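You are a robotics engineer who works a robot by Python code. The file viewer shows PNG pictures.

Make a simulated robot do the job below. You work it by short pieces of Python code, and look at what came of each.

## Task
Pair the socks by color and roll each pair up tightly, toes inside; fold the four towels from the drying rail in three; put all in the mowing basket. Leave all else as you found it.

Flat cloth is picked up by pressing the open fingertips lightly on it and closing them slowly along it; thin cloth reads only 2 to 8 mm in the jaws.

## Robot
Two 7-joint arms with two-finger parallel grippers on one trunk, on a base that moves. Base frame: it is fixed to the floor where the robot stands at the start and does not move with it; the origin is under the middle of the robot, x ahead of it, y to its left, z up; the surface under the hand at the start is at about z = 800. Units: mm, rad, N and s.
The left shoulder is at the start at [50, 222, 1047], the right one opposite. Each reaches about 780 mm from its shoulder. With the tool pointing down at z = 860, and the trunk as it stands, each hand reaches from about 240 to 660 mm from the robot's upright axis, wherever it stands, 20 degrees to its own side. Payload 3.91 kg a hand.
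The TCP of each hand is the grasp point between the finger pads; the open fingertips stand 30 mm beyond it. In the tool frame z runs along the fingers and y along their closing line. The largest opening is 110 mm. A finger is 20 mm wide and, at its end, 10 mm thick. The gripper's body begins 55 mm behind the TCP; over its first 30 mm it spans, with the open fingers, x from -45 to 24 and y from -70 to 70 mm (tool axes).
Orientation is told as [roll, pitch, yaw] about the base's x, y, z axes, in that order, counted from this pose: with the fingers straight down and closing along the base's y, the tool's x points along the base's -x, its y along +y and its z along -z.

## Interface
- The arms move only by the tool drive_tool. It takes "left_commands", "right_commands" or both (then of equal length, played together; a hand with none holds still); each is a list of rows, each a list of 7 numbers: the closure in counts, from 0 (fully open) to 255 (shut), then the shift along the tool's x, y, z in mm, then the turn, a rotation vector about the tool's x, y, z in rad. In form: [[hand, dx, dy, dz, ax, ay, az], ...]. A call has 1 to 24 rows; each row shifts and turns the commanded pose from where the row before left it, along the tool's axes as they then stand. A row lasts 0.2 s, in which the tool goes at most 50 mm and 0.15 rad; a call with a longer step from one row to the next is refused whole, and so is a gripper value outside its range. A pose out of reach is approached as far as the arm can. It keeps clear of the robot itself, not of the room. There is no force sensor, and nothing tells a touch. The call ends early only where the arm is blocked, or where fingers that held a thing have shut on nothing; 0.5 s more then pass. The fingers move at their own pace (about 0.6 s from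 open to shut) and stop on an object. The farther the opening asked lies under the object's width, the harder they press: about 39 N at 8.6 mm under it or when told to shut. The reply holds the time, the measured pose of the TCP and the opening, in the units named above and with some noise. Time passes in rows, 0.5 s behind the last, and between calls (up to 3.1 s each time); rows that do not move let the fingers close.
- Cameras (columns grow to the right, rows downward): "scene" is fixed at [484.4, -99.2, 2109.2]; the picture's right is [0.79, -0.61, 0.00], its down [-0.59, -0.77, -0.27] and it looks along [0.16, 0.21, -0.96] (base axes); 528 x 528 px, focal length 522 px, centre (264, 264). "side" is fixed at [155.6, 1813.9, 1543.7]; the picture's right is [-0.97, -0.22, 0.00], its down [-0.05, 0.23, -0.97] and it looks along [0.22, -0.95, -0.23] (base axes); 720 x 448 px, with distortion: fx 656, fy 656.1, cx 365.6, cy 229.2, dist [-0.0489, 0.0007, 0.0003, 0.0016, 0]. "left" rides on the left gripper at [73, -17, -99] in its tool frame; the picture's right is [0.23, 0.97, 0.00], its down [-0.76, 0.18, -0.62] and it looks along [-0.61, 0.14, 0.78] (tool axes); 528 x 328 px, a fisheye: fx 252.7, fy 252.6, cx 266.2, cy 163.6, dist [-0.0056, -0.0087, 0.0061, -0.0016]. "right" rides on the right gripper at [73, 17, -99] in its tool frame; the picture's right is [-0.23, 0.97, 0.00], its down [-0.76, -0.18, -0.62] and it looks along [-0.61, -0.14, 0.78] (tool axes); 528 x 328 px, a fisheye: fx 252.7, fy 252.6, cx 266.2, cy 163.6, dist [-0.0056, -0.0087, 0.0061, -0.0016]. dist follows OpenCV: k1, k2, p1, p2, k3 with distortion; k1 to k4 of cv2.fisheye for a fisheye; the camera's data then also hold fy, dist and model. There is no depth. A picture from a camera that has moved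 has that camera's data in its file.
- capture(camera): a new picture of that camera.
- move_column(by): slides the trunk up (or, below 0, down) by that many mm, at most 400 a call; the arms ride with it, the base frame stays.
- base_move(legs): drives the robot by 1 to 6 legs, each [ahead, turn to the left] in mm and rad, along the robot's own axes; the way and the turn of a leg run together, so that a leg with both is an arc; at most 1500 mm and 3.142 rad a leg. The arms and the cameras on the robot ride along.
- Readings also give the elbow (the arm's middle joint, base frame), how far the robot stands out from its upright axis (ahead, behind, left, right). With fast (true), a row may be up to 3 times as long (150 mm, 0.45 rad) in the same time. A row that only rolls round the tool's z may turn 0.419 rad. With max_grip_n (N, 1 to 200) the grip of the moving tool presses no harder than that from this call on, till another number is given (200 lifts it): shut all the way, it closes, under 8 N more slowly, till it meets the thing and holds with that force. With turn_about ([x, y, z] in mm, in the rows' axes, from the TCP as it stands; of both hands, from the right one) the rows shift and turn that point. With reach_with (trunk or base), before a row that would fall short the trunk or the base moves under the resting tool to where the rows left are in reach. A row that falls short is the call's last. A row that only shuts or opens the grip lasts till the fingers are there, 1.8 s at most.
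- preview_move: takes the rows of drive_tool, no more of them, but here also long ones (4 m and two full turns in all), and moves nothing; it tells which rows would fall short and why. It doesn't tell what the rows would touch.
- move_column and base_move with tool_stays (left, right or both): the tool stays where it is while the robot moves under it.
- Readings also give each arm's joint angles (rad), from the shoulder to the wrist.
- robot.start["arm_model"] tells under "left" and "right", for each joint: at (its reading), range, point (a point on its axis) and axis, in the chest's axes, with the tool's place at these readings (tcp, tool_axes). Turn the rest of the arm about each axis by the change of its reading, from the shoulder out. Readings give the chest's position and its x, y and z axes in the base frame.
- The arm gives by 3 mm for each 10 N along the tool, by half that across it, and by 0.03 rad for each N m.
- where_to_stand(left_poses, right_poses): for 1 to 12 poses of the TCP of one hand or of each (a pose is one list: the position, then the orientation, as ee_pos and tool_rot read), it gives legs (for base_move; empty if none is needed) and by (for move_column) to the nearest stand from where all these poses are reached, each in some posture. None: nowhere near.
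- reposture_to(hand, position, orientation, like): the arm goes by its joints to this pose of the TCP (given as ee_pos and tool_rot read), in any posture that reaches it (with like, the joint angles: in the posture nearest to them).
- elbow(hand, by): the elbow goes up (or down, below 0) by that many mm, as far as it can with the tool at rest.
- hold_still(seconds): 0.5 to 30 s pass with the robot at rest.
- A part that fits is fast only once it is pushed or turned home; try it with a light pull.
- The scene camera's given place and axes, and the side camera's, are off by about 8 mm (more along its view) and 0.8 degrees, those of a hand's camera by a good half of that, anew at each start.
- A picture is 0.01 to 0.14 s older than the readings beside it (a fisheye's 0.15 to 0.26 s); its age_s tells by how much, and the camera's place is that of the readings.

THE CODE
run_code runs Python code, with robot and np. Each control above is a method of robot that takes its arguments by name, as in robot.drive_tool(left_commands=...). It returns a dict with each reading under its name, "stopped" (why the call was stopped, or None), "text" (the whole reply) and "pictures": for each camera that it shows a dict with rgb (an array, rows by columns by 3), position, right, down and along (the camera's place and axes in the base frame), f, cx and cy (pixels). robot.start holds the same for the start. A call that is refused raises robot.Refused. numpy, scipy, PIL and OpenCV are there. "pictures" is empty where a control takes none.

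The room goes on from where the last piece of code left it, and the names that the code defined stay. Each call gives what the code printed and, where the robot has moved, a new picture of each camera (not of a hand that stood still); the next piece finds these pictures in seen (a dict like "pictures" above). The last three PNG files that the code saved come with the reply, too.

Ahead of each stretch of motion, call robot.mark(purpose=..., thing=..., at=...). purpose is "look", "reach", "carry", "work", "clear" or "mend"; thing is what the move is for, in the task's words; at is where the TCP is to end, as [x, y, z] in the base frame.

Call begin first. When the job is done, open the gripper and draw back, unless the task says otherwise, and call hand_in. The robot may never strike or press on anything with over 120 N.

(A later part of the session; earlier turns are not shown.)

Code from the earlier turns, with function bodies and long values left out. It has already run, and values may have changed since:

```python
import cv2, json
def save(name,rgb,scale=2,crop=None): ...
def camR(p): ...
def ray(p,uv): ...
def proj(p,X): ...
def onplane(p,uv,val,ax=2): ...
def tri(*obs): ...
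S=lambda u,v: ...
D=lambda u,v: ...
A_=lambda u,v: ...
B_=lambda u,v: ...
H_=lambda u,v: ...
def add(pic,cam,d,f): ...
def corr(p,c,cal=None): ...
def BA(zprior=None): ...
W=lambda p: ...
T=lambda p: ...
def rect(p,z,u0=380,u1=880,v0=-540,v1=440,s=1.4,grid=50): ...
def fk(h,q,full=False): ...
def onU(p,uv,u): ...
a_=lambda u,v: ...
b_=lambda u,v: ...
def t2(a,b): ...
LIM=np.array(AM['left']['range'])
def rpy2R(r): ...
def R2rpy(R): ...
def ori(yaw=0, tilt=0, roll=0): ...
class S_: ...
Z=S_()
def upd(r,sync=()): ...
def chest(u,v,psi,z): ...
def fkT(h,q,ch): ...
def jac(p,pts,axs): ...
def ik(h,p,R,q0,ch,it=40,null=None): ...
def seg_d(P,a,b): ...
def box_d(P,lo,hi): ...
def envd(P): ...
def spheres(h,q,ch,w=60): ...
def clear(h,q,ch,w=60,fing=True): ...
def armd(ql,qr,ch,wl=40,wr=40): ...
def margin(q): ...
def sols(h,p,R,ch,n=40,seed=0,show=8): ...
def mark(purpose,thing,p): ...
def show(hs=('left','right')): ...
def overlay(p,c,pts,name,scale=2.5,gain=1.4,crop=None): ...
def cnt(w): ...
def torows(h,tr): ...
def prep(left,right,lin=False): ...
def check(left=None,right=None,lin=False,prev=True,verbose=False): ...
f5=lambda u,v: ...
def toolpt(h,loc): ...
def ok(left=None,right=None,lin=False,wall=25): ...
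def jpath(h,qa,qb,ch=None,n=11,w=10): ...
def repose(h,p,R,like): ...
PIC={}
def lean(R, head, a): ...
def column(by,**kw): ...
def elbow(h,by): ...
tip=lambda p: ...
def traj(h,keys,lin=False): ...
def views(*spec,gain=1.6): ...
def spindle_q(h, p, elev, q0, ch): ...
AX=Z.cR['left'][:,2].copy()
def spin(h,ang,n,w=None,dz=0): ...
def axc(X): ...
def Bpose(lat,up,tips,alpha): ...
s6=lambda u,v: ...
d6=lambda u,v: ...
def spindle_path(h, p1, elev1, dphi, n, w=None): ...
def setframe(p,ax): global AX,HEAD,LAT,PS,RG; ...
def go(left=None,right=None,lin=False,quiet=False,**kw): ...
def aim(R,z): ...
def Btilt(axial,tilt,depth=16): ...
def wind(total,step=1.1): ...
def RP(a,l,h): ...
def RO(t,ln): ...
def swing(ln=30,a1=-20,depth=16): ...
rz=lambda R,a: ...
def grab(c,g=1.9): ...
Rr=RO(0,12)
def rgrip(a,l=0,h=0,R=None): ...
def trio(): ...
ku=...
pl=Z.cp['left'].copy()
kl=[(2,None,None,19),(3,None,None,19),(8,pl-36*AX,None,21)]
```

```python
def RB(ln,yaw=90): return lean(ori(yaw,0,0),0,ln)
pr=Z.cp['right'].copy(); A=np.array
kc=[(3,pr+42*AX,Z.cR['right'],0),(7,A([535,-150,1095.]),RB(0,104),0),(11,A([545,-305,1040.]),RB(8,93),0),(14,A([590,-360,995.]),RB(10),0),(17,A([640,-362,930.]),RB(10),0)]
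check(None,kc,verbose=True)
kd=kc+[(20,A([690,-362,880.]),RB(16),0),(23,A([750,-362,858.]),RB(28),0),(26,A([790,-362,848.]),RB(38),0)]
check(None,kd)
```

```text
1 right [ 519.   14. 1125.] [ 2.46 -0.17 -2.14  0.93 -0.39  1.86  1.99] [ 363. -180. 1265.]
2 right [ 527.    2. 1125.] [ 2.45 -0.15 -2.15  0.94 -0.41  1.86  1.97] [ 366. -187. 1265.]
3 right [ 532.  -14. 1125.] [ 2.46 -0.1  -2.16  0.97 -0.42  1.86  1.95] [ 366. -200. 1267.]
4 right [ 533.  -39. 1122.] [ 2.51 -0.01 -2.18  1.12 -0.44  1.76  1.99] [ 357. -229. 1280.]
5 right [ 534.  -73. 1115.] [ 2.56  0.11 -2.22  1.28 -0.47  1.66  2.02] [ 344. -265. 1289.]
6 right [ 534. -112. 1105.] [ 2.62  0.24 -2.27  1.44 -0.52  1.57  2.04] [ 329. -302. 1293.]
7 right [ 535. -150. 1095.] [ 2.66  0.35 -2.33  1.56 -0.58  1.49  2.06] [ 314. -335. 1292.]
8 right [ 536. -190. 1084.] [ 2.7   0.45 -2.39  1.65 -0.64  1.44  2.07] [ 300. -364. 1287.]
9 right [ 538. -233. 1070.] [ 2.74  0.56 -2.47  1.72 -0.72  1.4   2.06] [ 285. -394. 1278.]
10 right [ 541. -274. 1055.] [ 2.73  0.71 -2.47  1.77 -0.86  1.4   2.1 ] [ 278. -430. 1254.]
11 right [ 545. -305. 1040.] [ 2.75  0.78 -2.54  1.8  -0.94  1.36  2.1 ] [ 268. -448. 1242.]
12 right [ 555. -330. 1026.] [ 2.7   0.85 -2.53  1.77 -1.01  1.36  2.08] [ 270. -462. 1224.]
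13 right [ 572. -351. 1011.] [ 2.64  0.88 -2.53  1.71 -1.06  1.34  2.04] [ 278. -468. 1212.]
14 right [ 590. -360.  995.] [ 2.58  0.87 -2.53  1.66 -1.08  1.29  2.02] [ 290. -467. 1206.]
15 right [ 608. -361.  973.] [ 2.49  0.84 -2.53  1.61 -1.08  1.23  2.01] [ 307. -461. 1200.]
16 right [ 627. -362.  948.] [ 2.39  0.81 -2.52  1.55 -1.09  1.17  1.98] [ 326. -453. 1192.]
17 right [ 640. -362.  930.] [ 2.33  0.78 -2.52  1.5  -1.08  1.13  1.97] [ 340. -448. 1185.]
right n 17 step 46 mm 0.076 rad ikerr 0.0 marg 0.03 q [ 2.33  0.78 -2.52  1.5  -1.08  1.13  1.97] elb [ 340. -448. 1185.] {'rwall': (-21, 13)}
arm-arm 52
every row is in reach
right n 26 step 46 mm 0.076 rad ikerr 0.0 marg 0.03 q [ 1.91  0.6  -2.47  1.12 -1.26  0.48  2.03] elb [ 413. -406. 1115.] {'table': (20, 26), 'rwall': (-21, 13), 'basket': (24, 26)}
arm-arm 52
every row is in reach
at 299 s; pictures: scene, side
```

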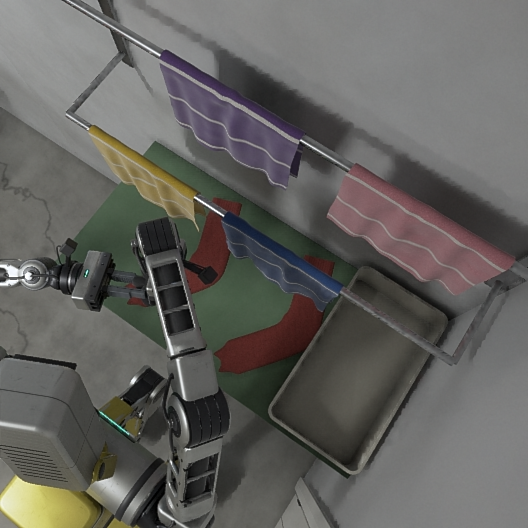

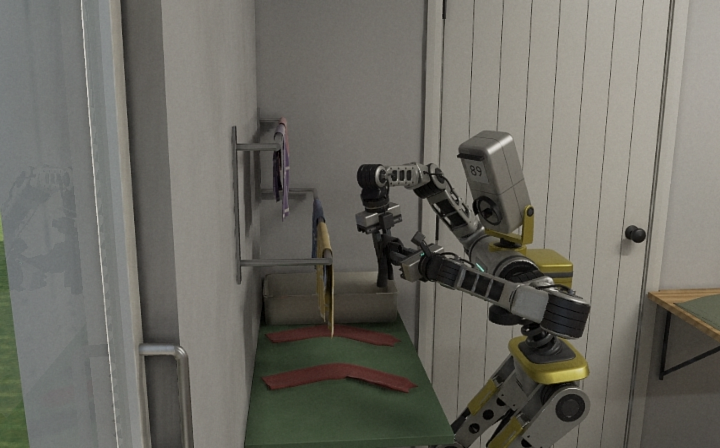

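```python
def simpath(h,tr,q0,ch,w=20):
    q=np.array(q0); worst={}; me=0; mm=9; ev=0
    for P,R,_ in tr:
        q,e=ik(h,P,R,q,ch,25); me=max(me,e); mm=min(mm,margin(q).min())
        for k,v in clear(h,q,ch,w).items(): worst[k]=min(worst.get(k,1e9),v)
    return q,me,mm,worst
trd=traj('right',kd,False)
for (cu,cv,psi,cz) in [(125,-21,-1,1046),(125,-21,-1,1150),(125,-21,-1,1230),(125,-21,-1,950),(125,-21,-12,1046),(125,-21,-20,1046),(125,-21,-12,1150),(125,-21,-20,1150),(155,-30,-20,1046),(125,70,0,1046),(125,70,-15,1046),(60,-21,-1,1046),(125,-21,15,1046)]:
    ch=chest(cu,cv,psi,cz); q=Z.q['right'].copy()
    for s in np.linspace(0,1,6)[1:]:
        c2=chest(*(np.array([125,-21,-1,1046])*(1-s)+np.array([cu,cv,psi,cz])*s)); q,e=ik('right',trd[5][0],trd[5][1],q,c2,40)
    q,me,mm,w=simpath('right',trd[5:],q,ch)
    print((cu,cv,psi,cz),'err %.1f marg %.2f'%(me,mm),{k:round(v) for k,v in w.items() if v<45})
import linecache
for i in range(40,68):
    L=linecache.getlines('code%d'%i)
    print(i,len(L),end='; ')
```

```text
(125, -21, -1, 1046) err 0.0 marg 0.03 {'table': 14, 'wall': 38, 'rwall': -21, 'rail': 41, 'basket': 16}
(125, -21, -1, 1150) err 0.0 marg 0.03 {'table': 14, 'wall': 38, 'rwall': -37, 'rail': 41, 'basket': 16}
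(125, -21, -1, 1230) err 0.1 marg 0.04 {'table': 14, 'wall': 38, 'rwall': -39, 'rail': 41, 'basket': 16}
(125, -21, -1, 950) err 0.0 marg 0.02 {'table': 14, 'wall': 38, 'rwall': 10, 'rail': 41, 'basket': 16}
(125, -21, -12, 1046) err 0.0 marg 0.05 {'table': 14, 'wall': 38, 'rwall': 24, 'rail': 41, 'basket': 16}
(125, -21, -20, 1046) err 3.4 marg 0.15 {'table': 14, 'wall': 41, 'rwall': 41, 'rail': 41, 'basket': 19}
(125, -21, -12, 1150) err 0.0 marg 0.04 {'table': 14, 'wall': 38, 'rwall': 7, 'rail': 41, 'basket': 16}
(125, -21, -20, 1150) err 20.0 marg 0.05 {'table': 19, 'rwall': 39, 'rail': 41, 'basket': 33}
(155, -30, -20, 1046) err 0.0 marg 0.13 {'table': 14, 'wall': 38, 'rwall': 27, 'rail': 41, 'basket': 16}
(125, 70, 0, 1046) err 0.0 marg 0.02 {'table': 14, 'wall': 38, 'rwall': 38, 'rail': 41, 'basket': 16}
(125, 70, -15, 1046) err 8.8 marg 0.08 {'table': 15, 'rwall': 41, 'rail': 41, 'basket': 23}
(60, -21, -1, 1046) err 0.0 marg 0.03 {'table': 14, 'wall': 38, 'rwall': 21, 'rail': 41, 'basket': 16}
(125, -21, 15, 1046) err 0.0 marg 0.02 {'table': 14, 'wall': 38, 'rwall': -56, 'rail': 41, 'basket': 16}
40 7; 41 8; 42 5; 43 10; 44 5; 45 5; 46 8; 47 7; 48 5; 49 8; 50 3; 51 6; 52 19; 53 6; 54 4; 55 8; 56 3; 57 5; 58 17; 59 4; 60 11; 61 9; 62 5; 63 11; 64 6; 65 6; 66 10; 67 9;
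at 299 s; pictures: none, as the robot has not moved
```

```python
def RB(ln,yaw=90,tv=0): return lean(lean(ori(yaw,0,0),-90,tv),0,ln)
kc=[(3,pr+42*AX,Z.cR['right'],0),(7,A([540,-150,1090.]),RB(-4,106,6),0),(11,A([555,-300,1025.]),RB(-4,96,18),0),(14,A([600,-356,985.]),RB(0,90,22),0),(17,A([665,-362,930.]),RB(6,90,17),0)]
kd=kc+[(20,A([712,-362,884.]),RB(15,90,9),0),(23,A([756,-362,859.]),RB(27,90,3),0),(26,A([790,-362,848.]),RB(38),0)]
check(None,kd,verbose=True)
trd=traj('right',kd,False)
for (cu,cv,psi,cz) in [(125,-21,-1,1046),(125,-21,-1,980),(125,-21,-8,1046)]:
    ch=chest(cu,cv,psi,cz); q=Z.q['right'].copy()
    for s in np.linspace(0,1,6)[1:]:
        c2=chest(*(np.array([125,-21,-1,1046])*(1-s)+np.array([cu,cv,psi,cz])*s)); q,e=ik('right',trd[5][0],trd[5][1],q,c2,40)
    q,me,mm,w=simpath('right',trd[5:],q,ch)
    print((cu,cv,psi,cz),'err %.1f marg %.2f'%(me,mm),{k:round(v) for k,v in w.items() if v<45})
```

```text
1 right [ 519.   14. 1125.] [ 2.46 -0.17 -2.14  0.93 -0.39  1.86  1.99] [ 363. -180. 1265.]
2 right [ 526.    2. 1125.] [ 2.46 -0.14 -2.15  0.94 -0.41  1.86  1.97] [ 366. -188. 1265.]
3 right [ 532.  -14. 1125.] [ 2.46 -0.1  -2.16  0.97 -0.42  1.86  1.95] [ 366. -200. 1267.]
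4 right [ 534.  -39. 1121.] [ 2.5  -0.03 -2.19  1.09 -0.45  1.8   1.97] [ 360. -222. 1277.]
5 right [ 536.  -73. 1113.] [ 2.54  0.07 -2.23  1.23 -0.48  1.72  1.99] [ 351. -253. 1285.]
6 right [ 538. -112. 1102.] [ 2.58  0.18 -2.28  1.36 -0.53  1.65  2.  ] [ 340. -284. 1289.]
7 right [ 540. -150. 1090.] [ 2.61  0.27 -2.33  1.47 -0.59  1.59  2.01] [ 330. -313. 1290.]
8 right [ 543. -189. 1076.] [ 2.63  0.33 -2.4   1.54 -0.66  1.58  2.01] [ 324. -330. 1288.]
9 right [ 546. -231. 1059.] [ 2.64  0.39 -2.47  1.6  -0.74  1.55  2.01] [ 319. -348. 1284.]
10 right [ 550. -269. 1041.] [ 2.6   0.48 -2.48  1.64 -0.88  1.57  2.05] [ 322. -374. 1269.]
11 right [ 555. -300. 1025.] [ 2.59  0.51 -2.54  1.65 -0.95  1.55  2.06] [ 322. -382. 1264.]
12 right [ 565. -325. 1012.] [ 2.55  0.57 -2.54  1.65 -1.05  1.53  2.08] [ 326. -397. 1250.]
13 right [ 582. -345.  999.] [ 2.5   0.6  -2.54  1.61 -1.13  1.52  2.1 ] [ 334. -405. 1238.]
14 right [ 600. -356.  985.] [ 2.44  0.59 -2.53  1.56 -1.18  1.48  2.12] [ 346. -404. 1229.]
15 right [ 621. -359.  968.] [ 2.37  0.59 -2.53  1.5  -1.2   1.42  2.11] [ 357. -403. 1217.]
16 right [ 644. -361.  948.] [ 2.3   0.58 -2.52  1.42 -1.21  1.35  2.09] [ 371. -400. 1204.]
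17 right [ 665. -362.  930.] [ 2.22  0.57 -2.5   1.35 -1.22  1.28  2.07] [ 384. -397. 1190.]
18 right [ 682. -362.  913.] [ 2.17  0.58 -2.49  1.31 -1.22  1.2   2.07] [ 390. -400. 1178.]
19 right [ 697. -362.  897.] [ 2.12  0.59 -2.47  1.28 -1.23  1.11  2.05] [ 395. -403. 1166.]
20 right [ 712. -362.  884.] [ 2.07  0.6  -2.45  1.24 -1.23  1.04  2.04] [ 399. -405. 1154.]
21 right [ 727. -362.  874.] [ 2.03  0.61 -2.44  1.22 -1.25  0.94  2.03] [ 401. -407. 1145.]
22 right [ 742. -362.  865.] [ 1.99  0.62 -2.42  1.19 -1.26  0.85  2.03] [ 404. -410. 1135.]
23 right [ 756. -362.  859.] [ 1.96  0.63 -2.4   1.17 -1.28  0.76  2.02] [ 405. -412. 1126.]
24 right [ 769. -362.  854.] [ 1.93  0.63 -2.39  1.15 -1.29  0.68  2.02] [ 408. -411. 1119.]
25 right [ 782. -362.  851.] [ 1.89  0.63 -2.39  1.12 -1.31  0.6   2.02] [ 410. -411. 1112.]
26 right [ 790. -362.  848.] [ 1.88  0.63 -2.39  1.12 -1.34  0.52  2.05] [ 411. -412. 1107.]
right n 26 step 45 mm 0.078 rad ikerr 0.0 marg 0.03 q [ 1.88  0.63 -2.39  1.12 -1.34  0.52  2.05] elb [ 411. -412. 1107.] {'table': (20, 26), 'rail': (17, 16), 'basket': (24, 26), 'blue': (13, 16)}
arm-arm 52
every row is in reach
(125, -21, -1, 1046) err 0.0 marg 0.03 {'table': 14, 'wall': 38, 'rwall': 35, 'rail': 17, 'basket': 16, 'blue': 13}
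(125, -21, -1, 980) err 0.0 marg 0.02 {'table': 14, 'wall': 38, 'rwall': 35, 'rail': 17, 'basket': 16, 'blue': 13}
(125, -21, -8, 1046) err 0.0 marg 0.03 {'table': 14, 'wall': 38, 'rwall': 41, 'rail': 17, 'basket': 16, 'blue': 13}
at 299 s; pictures: scene, side
```

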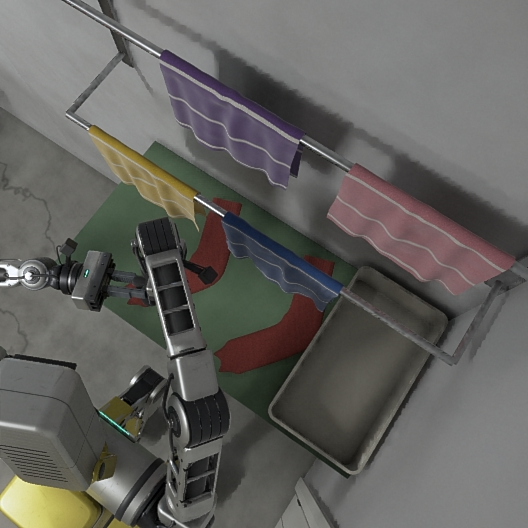

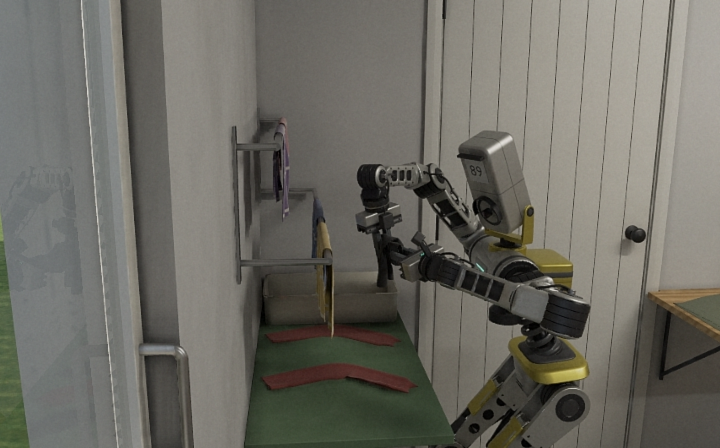

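```python
kc=[(3,pr+42*AX,Z.cR['right'],0),(7,A([540,-150,1085.]),RB(-4,106,6),0),(11,A([552,-300,1018.]),RB(-3,96,18),0),(14,A([595,-356,978.]),RB(2,90,22),0),(17,A([660,-362,922.]),RB(7,90,17),0)]
tr=traj('right',kc,False)
ok(None,tr)
mark('carry','black sock roll',A([790,-362,848.]))
go(None,tr[:10])
if T(Z.r['right_elbow'])[1]>-395:
    go(None,tr[10:])
save('a.png',grab('right',1.5),2); save('b.png',grab('scene',1.5),4,(250,240,470,480)); save('c.png',grab('side',1.7),5,(250,190,430,340))
```

```text
right n 17 step 45 mm 0.069 rad ikerr 0.0 marg 0.03 q [ 2.23  0.6  -2.5   1.4  -1.26  1.26  2.12] elb [ 380. -404. 1188.] {'blue': (15, 16)}
arm-arm 52
every row is in reach
right p [ 548.1 -269.7 1034.7] err [ 0.4 -0.2  0.3] [-0.007  0.003  0.001] w 16.3 q [ 2.49  0.59 -2.3   1.67 -1.02  1.66  2.15] elb [ 335. -400. 1242.]
chest [ 124.7  -21.5 1046.9] psi -0.8 t 301.5 stopped None
at 302 s; pictures: scene, right, side, a.png, b.png, c.png
```

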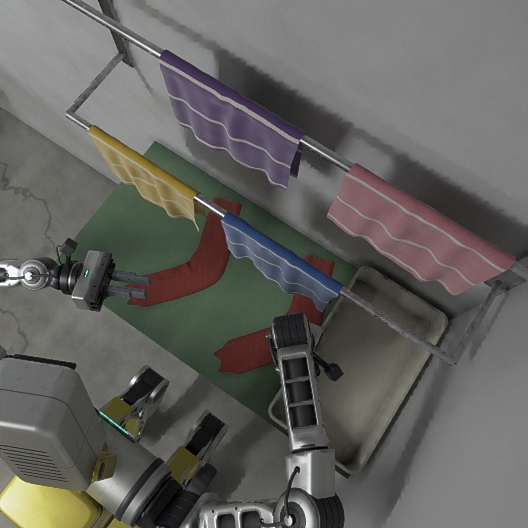

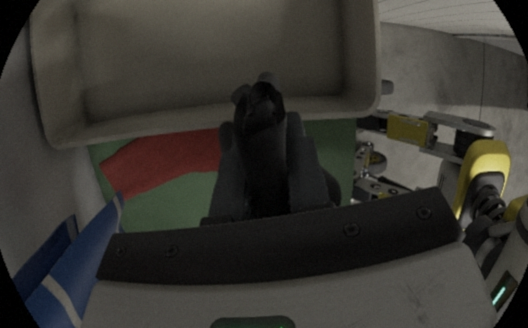

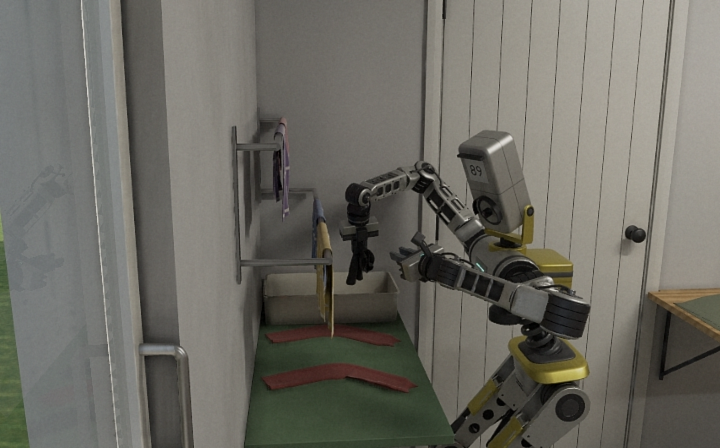

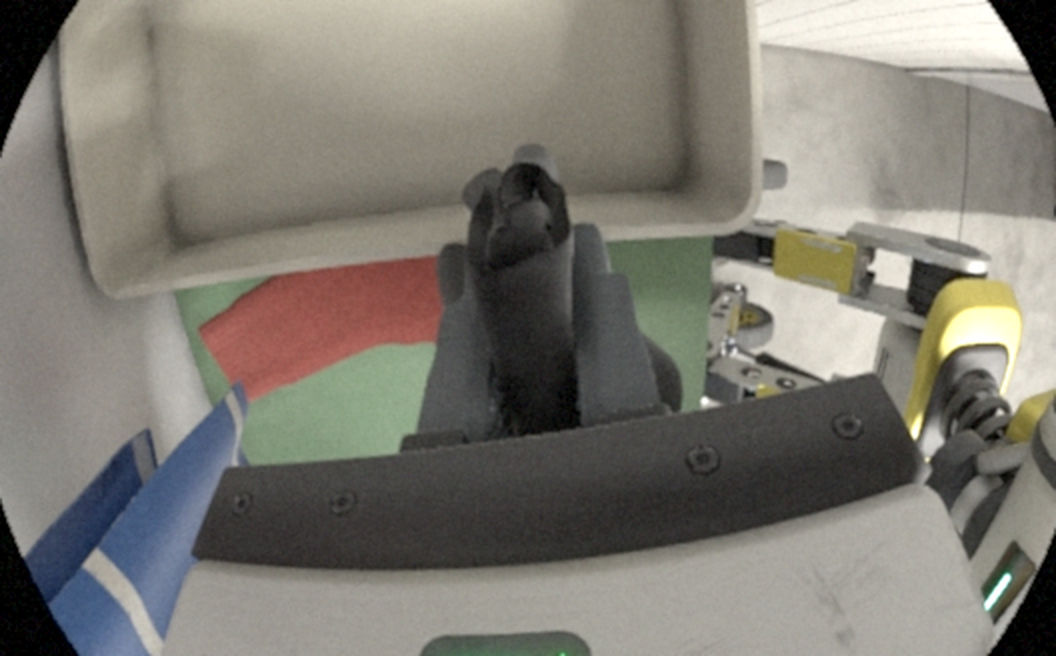

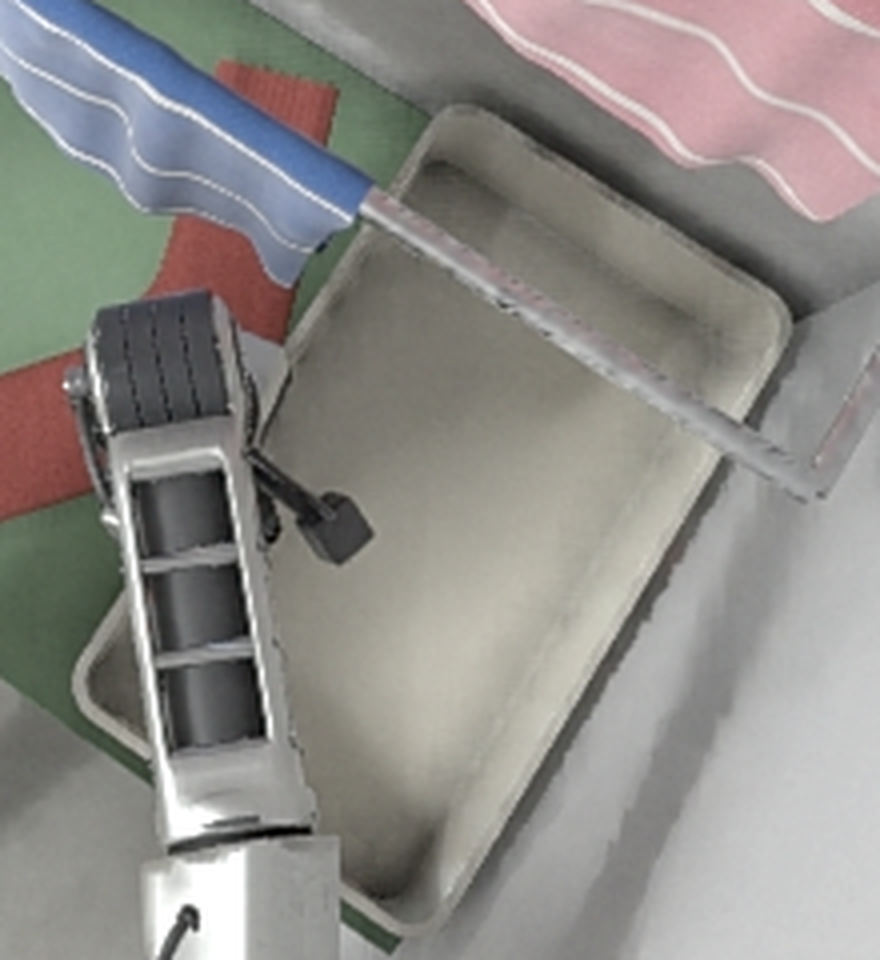

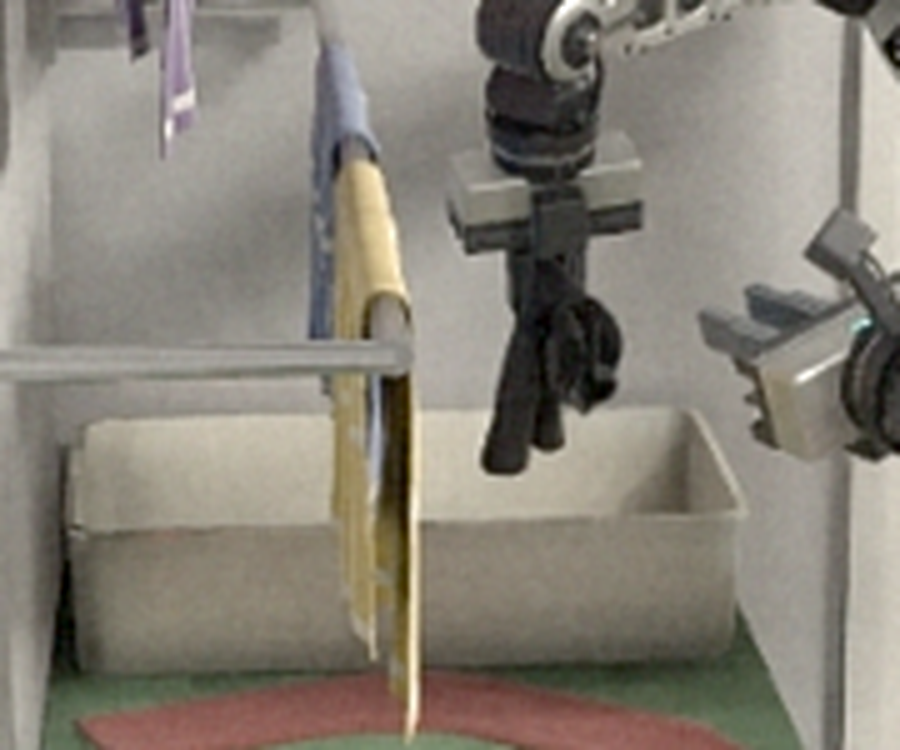

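```python
cr=corr(PIC['right'],'right')
for nm,px,z in (('rim far',(68,130),893),('rim far2',(75,200),893),('floor far',(160,120),805),('floor far corner',(180,240),805),('floor near',(688,100),805),('floor left',(430,210),805),('rim near',(755,100),893),('rim left',(300,272),893)):
    print(nm,T(onplane(cr,[[px[0]/2,px[1]/2]],z)[0]).round())
elbow('right',35)
for a,b in ((10,12),(12,14),(14,17)):
    ok(None,tr[a:b])
    go(None,tr[a:b])
    if T(Z.r['right_elbow'])[1]<-425: break
save('a.png',grab('right',1.5),2); save('b.png',grab('scene',1.5),4,(250,240,470,480)); save('c.png',grab('side',1.7),5,(250,190,430,340))
```

```text
rim far [ 850. -379.  893.]
rim far2 [ 854. -329.  893.]
floor far [ 829. -374.  805.]
floor far corner [ 829. -272.  805.]
floor near [ 427. -332.  805.]
floor left [ 612. -265.  805.]
rim near [ 418. -330.  893.]
rim left [ 676. -253.  893.]
[]
right p [ 548.1 -269.7 1034.8] err [ 0.4 -0.2  0.4] [-0.007  0.003  0.001] w 16.3 q [ 2.62  0.48 -2.5   1.67 -0.88  1.53  2.05] elb [ 319. -372. 1272.]
chest [ 124.6  -21.2 1046.4] psi -0.8 t 302.6 stopped None
right n 2 step 35 mm 0.069 rad ikerr 0.0 marg 0.06 q [ 2.54  0.61 -2.5   1.69 -1.1   1.53  2.13] elb [ 324. -408. 1244.] {}
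arm-arm 274
every row is in reach
right p [ 561.9 -324.9 1006. ] err [ 0.3 -0.3  1.5] [-0.003 -0.003  0.004] w 16.3 q [ 2.51  0.65 -2.44  1.7  -1.14  1.57  2.15] elb [ 326. -415. 1236.]
chest [ 124.7  -21.5 1046.6] psi -0.8 t 304.3 stopped None
right n 2 step 29 mm 0.057 rad ikerr 0.0 marg 0.06 q [ 2.43  0.64 -2.5   1.62 -1.25  1.47  2.19] elb [ 341. -416. 1222.] {'rwall': (28, 1)}
arm-arm 308
every row is in reach
right p [ 595.4 -356.3  979.3] err [ 0.4 -0.3  1.3] [-0.003 -0.     0.002] w 16.3 q [ 2.35  0.72 -2.34  1.62 -1.35  1.58  2.21] elb [ 345. -432. 1199.]
chest [ 124.7  -21.5 1045.6] psi -0.8 t 305.4 stopped None
at 306 s; pictures: scene, right, side, a.png, b.png, c.png
```

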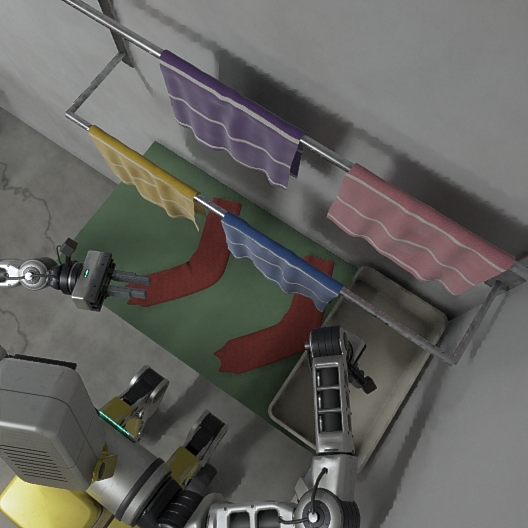

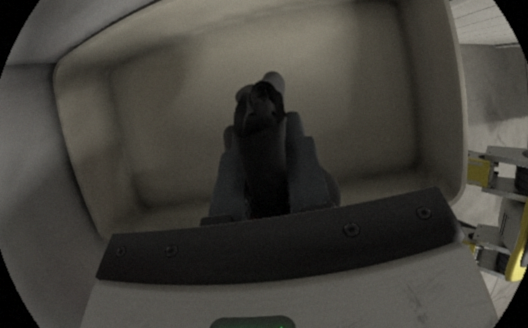

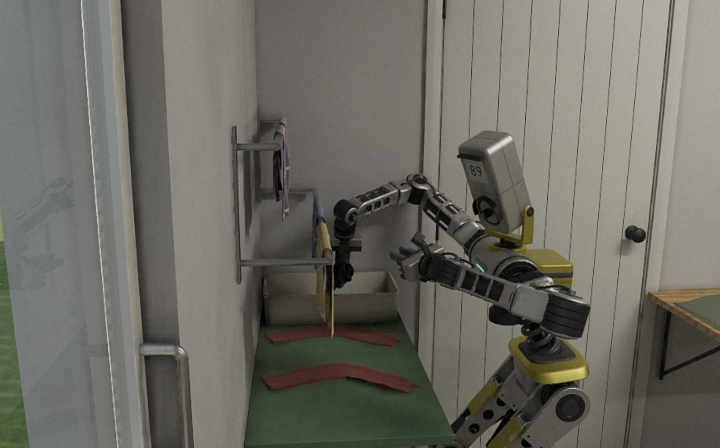

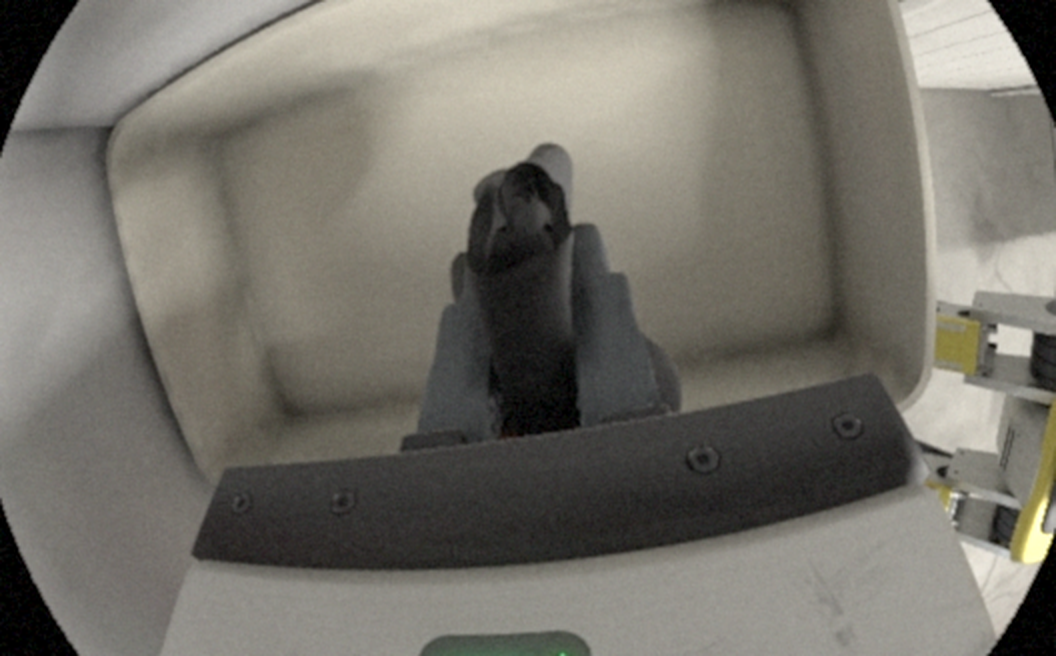

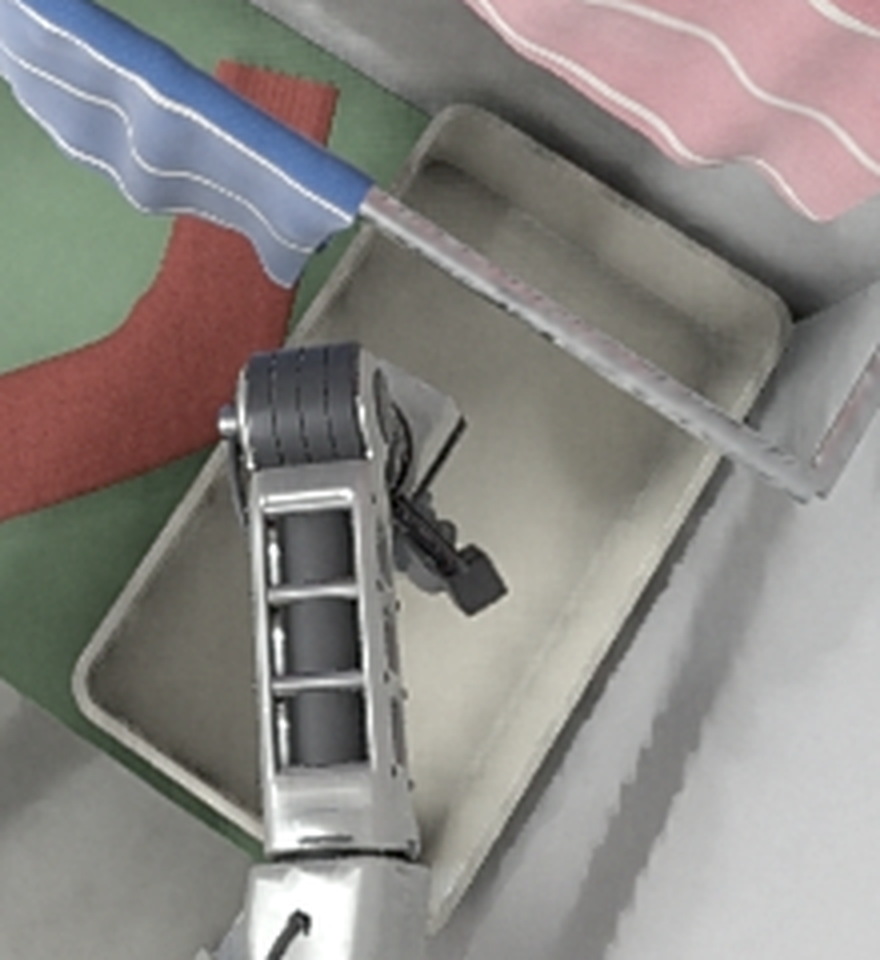

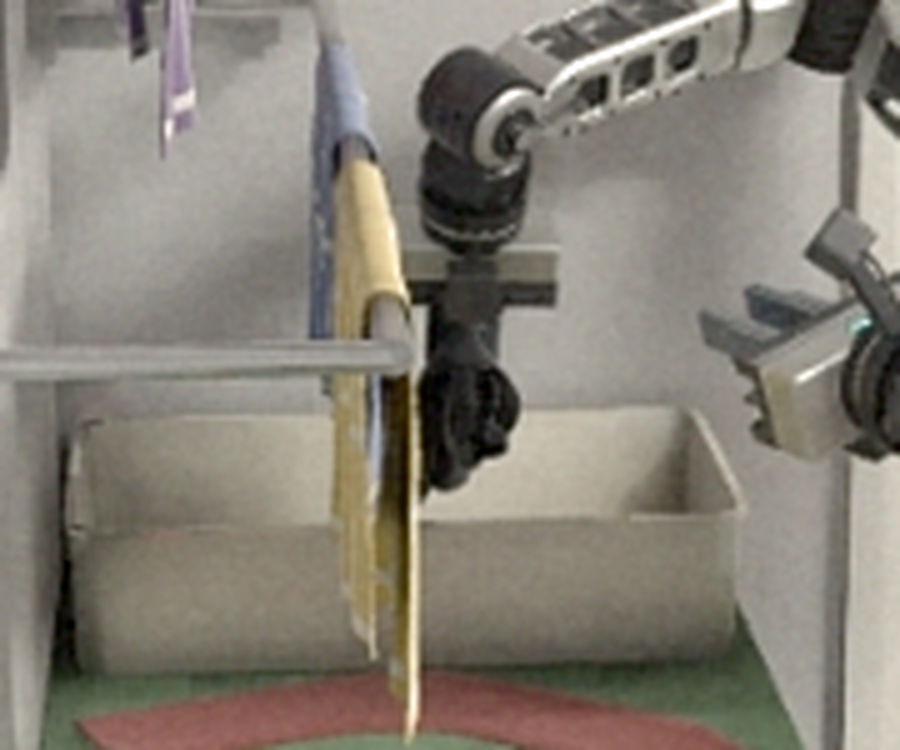

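```python
LIM0=LIM.copy()
def soft(on=True):
    LIM[:]=LIM0
    if on: LIM[2,0]=-2.33
soft()
kd=[(3,A([655,-362,920.]),RB(5,90,18),0),(6,A([706,-362,882.]),RB(13,90,11),0),(9,A([745,-362,861.]),RB(24,90,5),0),(11,A([765,-362,855.]),RB(32,90,2),0)]
check(None,kd,verbose=True)
go(None,kd)
save('a.png',grab('right',1.9),2); save('b.png',grab('scene',1.5),4,(250,240,470,480)); save('c.png',grab('side',1.7),5,(250,190,430,340))
```

```text
1 right [ 612. -358.  961.] [ 2.27  0.72 -2.31  1.57 -1.38  1.54  2.2 ] [ 356. -433. 1186.]
2 right [ 634. -361.  939.] [ 2.2   0.7  -2.31  1.48 -1.39  1.47  2.17] [ 369. -427. 1174.]
3 right [ 655. -362.  920.] [ 2.12  0.67 -2.3   1.4  -1.4   1.41  2.14] [ 383. -420. 1162.]
4 right [ 673. -362.  905.] [ 2.07  0.67 -2.28  1.34 -1.4   1.33  2.12] [ 389. -419. 1151.]
5 right [ 690. -362.  892.] [ 2.02  0.66 -2.27  1.29 -1.41  1.25  2.1 ] [ 395. -418. 1141.]
6 right [ 706. -362.  882.] [ 1.98  0.66 -2.25  1.24 -1.4   1.18  2.08] [ 399. -418. 1131.]
7 right [ 720. -362.  873.] [ 1.95  0.67 -2.24  1.22 -1.42  1.1   2.08] [ 400. -419. 1124.]
8 right [ 733. -362.  866.] [ 1.92  0.68 -2.22  1.21 -1.44  1.01  2.07] [ 401. -422. 1116.]
9 right [ 745. -362.  861.] [ 1.89  0.69 -2.21  1.19 -1.45  0.93  2.07] [ 401. -424. 1109.]
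10 right [ 757. -362.  857.] [ 1.87  0.7  -2.2   1.19 -1.48  0.84  2.08] [ 401. -427. 1104.]
11 right [ 765. -362.  855.] [ 1.85  0.72 -2.2   1.2  -1.51  0.76  2.1 ] [ 398. -431. 1099.]
right n 11 step 31 mm 0.075 rad ikerr 0.0 marg 0.02 q [ 1.85  0.72 -2.2   1.2  -1.51  0.76  2.1 ] elb [ 398. -431. 1099.] {'table': (26, 11), 'rwall': (14, 1), 'blue': (12, 3)}
arm-arm 326
every row is in reach
right p [ 765.3 -362.4  856.3] err [ 0.3 -0.4  1.3] [-0.003  0.002  0.005] w 16.3 q [ 1.79  0.74 -2.07  1.2  -1.59  0.82  2.09] elb [ 396. -435. 1087.]
chest [ 124.7  -21.5 1046.8] psi -0.8 t 308.9 stopped None
at 310 s; pictures: scene, right, side, a.png, b.png, c.png
```

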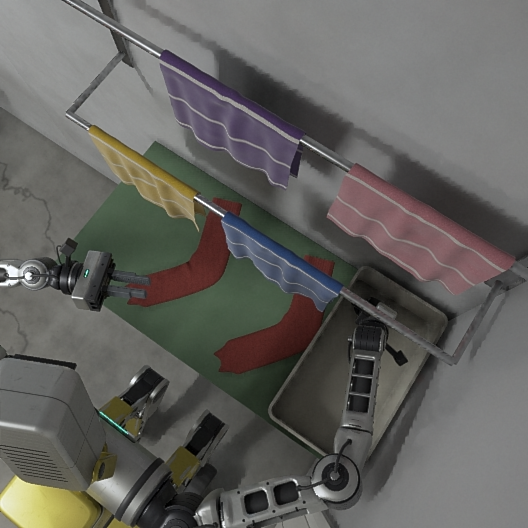

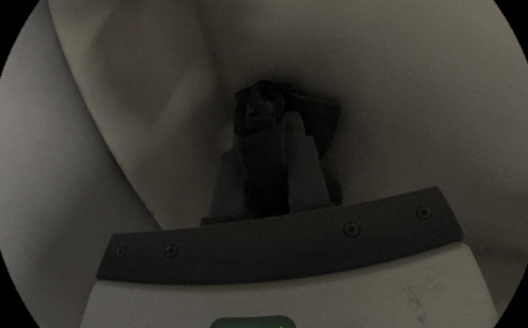

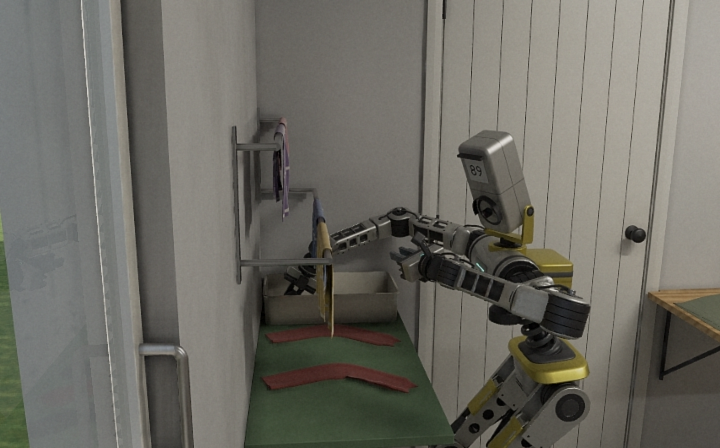

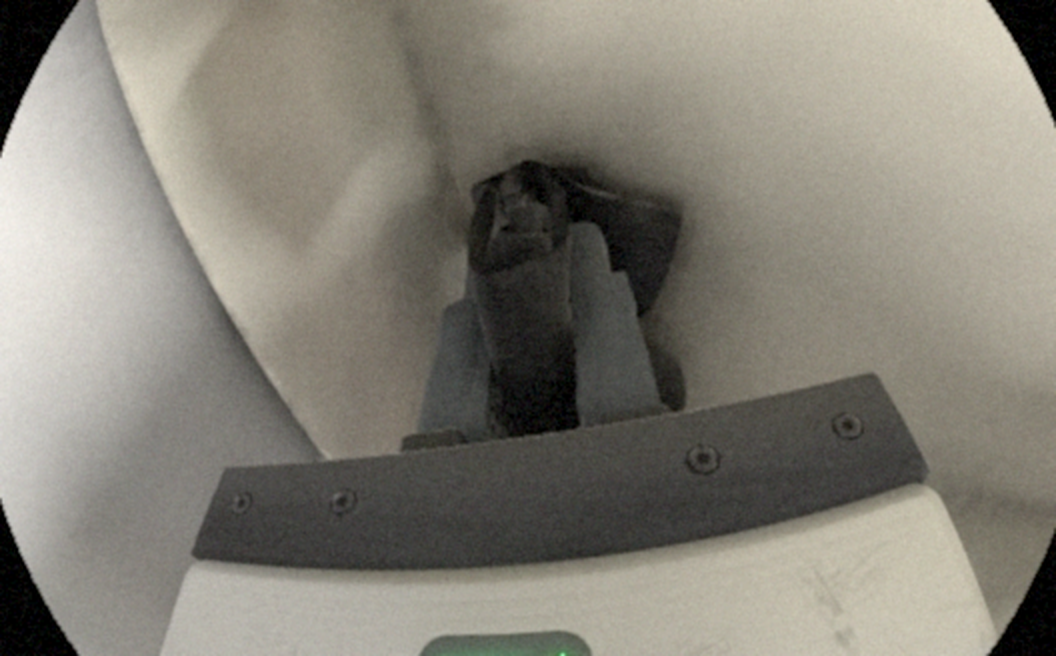

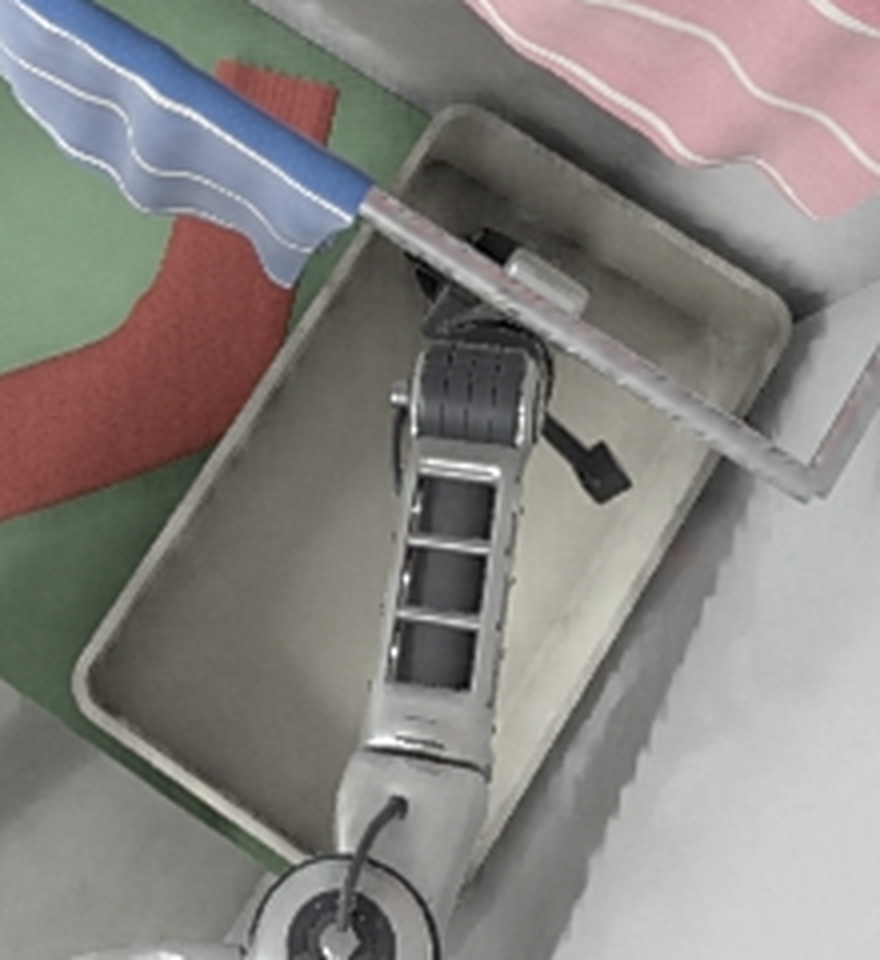

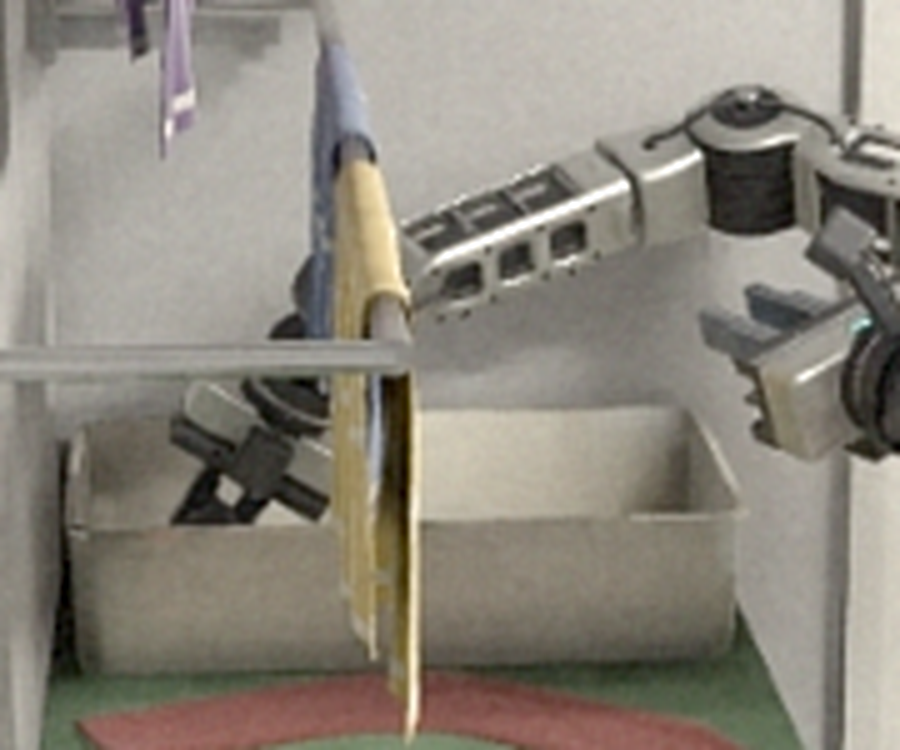

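```python
soft(False)
elbow('right',55)
kd=[(3,A([786,-362,847.]),RB(36,90,2),0),(4,None,None,0)]
go(None,kd)
save('a.png',grab('right',2.4),2); save('b.png',grab('scene',1.5),6,(310,250,460,380))
```

```text
[]
right p [ 765.5 -361.7  856.8] err [0.5 0.3 1.8] [-0.003  0.004  0.005] w 16.3 q [ 1.99  0.61 -2.51  1.19 -1.24  0.61  2.04] elb [ 406. -407. 1133.]
chest [ 124.7  -21.2 1046.5] psi -0.8 t 310.9 stopped None
right p [ 786.4 -362.6  848.1] err [ 0.4 -0.6  1.1] [-0.002  0.004 -0.   ] w 16.3 q [ 1.89  0.61 -2.42  1.12 -1.34  0.56  2.08] elb [ 414. -407. 1113.]
chest [ 124.6  -21.4 1047.2] psi -0.8 t 312.7 stopped None
at 314 s; pictures: scene, right, side, a.png, b.png
```

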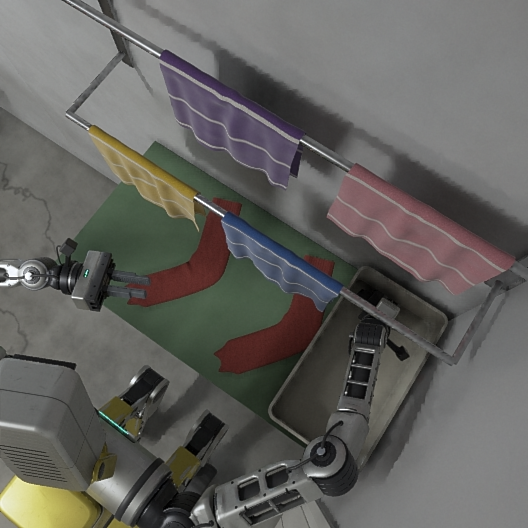

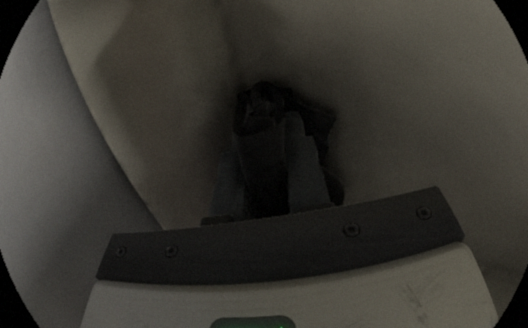

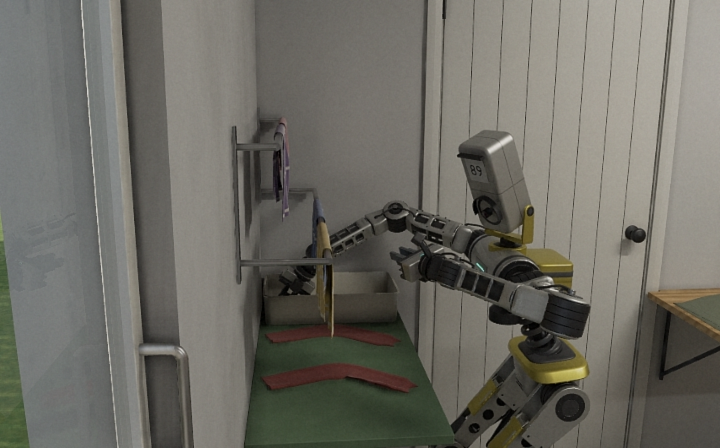

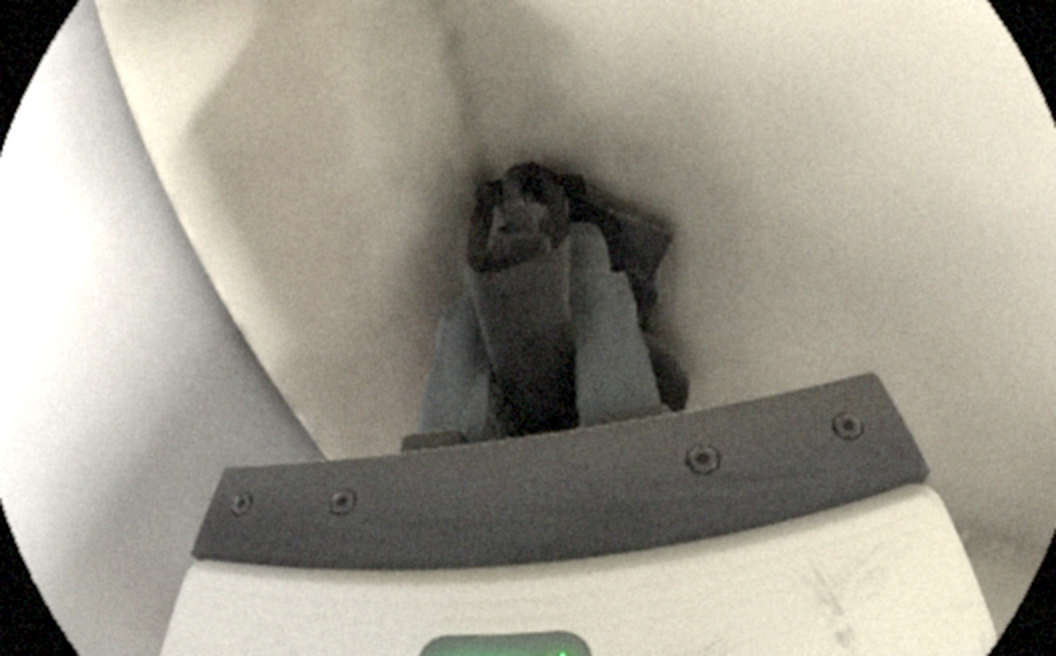

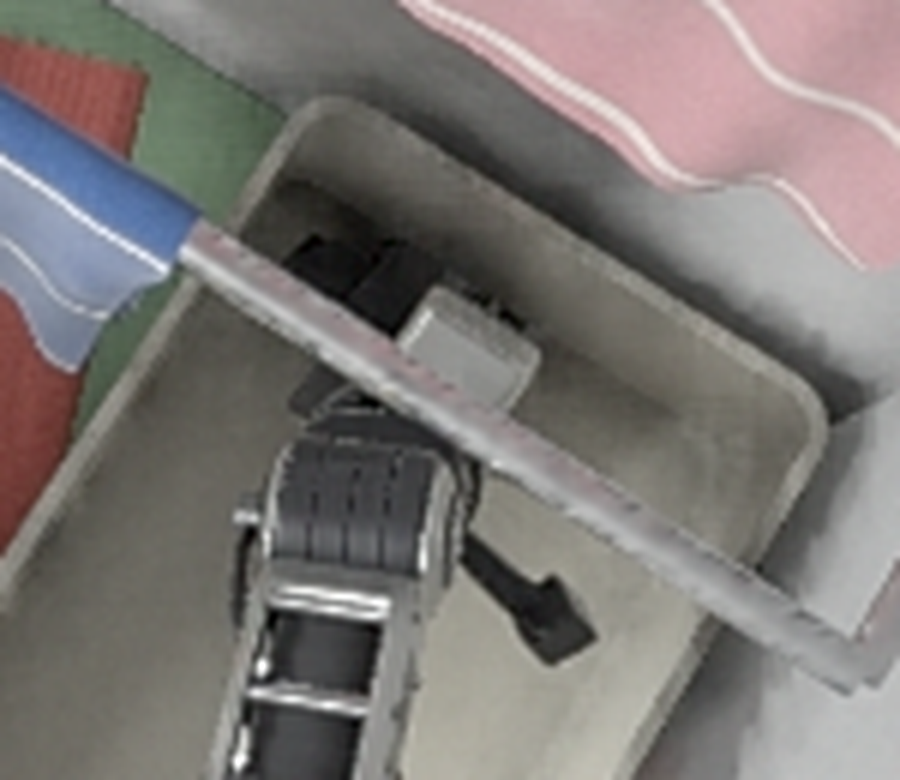

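```python
kr=[(5,A([768,-362,859.]),RB(36,90,2),62),(8,A([742,-362,876.]),RB(33,90,4),76),(11,A([712,-362,912.]),RB(24,90,10),76)]
ok(None,kr)
mark('clear','black sock roll',kr[-1][1])
go(None,kr,max_grip_n=200)
save('a.png',grab('right',2.4),2); save('b.png',grab('scene',2.0),6,(310,250,460,380))
```

```text
right n 11 step 18 mm 0.063 rad ikerr 0.1 marg 0.04 q [ 2.2   0.64 -2.53  1.4  -1.35  0.9   2.2 ] elb [ 378. -415. 1179.] {'table': (12, 5), 'rwall': (23, 8), 'basket': (21, 4)}
arm-arm 363
every row is in reach
Traceback (most recent call last):
  File "code100", line 3, in <module>
    ok(None,kr)
    ~~^^^^^^^^^
  File "code14", line 9, in ok
    if c['rwall']<wall and c['rwall']<clear(h,Z.q[h],Z.chest,w)['rwall']-2 or c['rail']<8 or c['wall']<8 or c['urail']<8 or c['basket']<2 or e>3: raise RuntimeError('check %s row %d %s %s'%(h,i+1,e,c))
                                                                                                                                                  ^^^^^^^^^^^^^^^^^^^^^^^^^^^^^^^^^^^^^^^^^^^^^^^^^^^^^^^
RuntimeError: check right row 8 0.0009402363159246259 {'table': 26.372099174915434, 'wall': 63.16606788761965, 'rwall': 23.30057434512048, 'rail': 98.28833120244656, 'urail': 348.5766708591793, 'basket': 41.16606788761965, 'yellow': 377.32524607997084, 'blue': 55.988408598179205, 'purple': 299.6618391361976, 'pink': 185.92734928062936}
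at 316 s; pictures: scene, side
```

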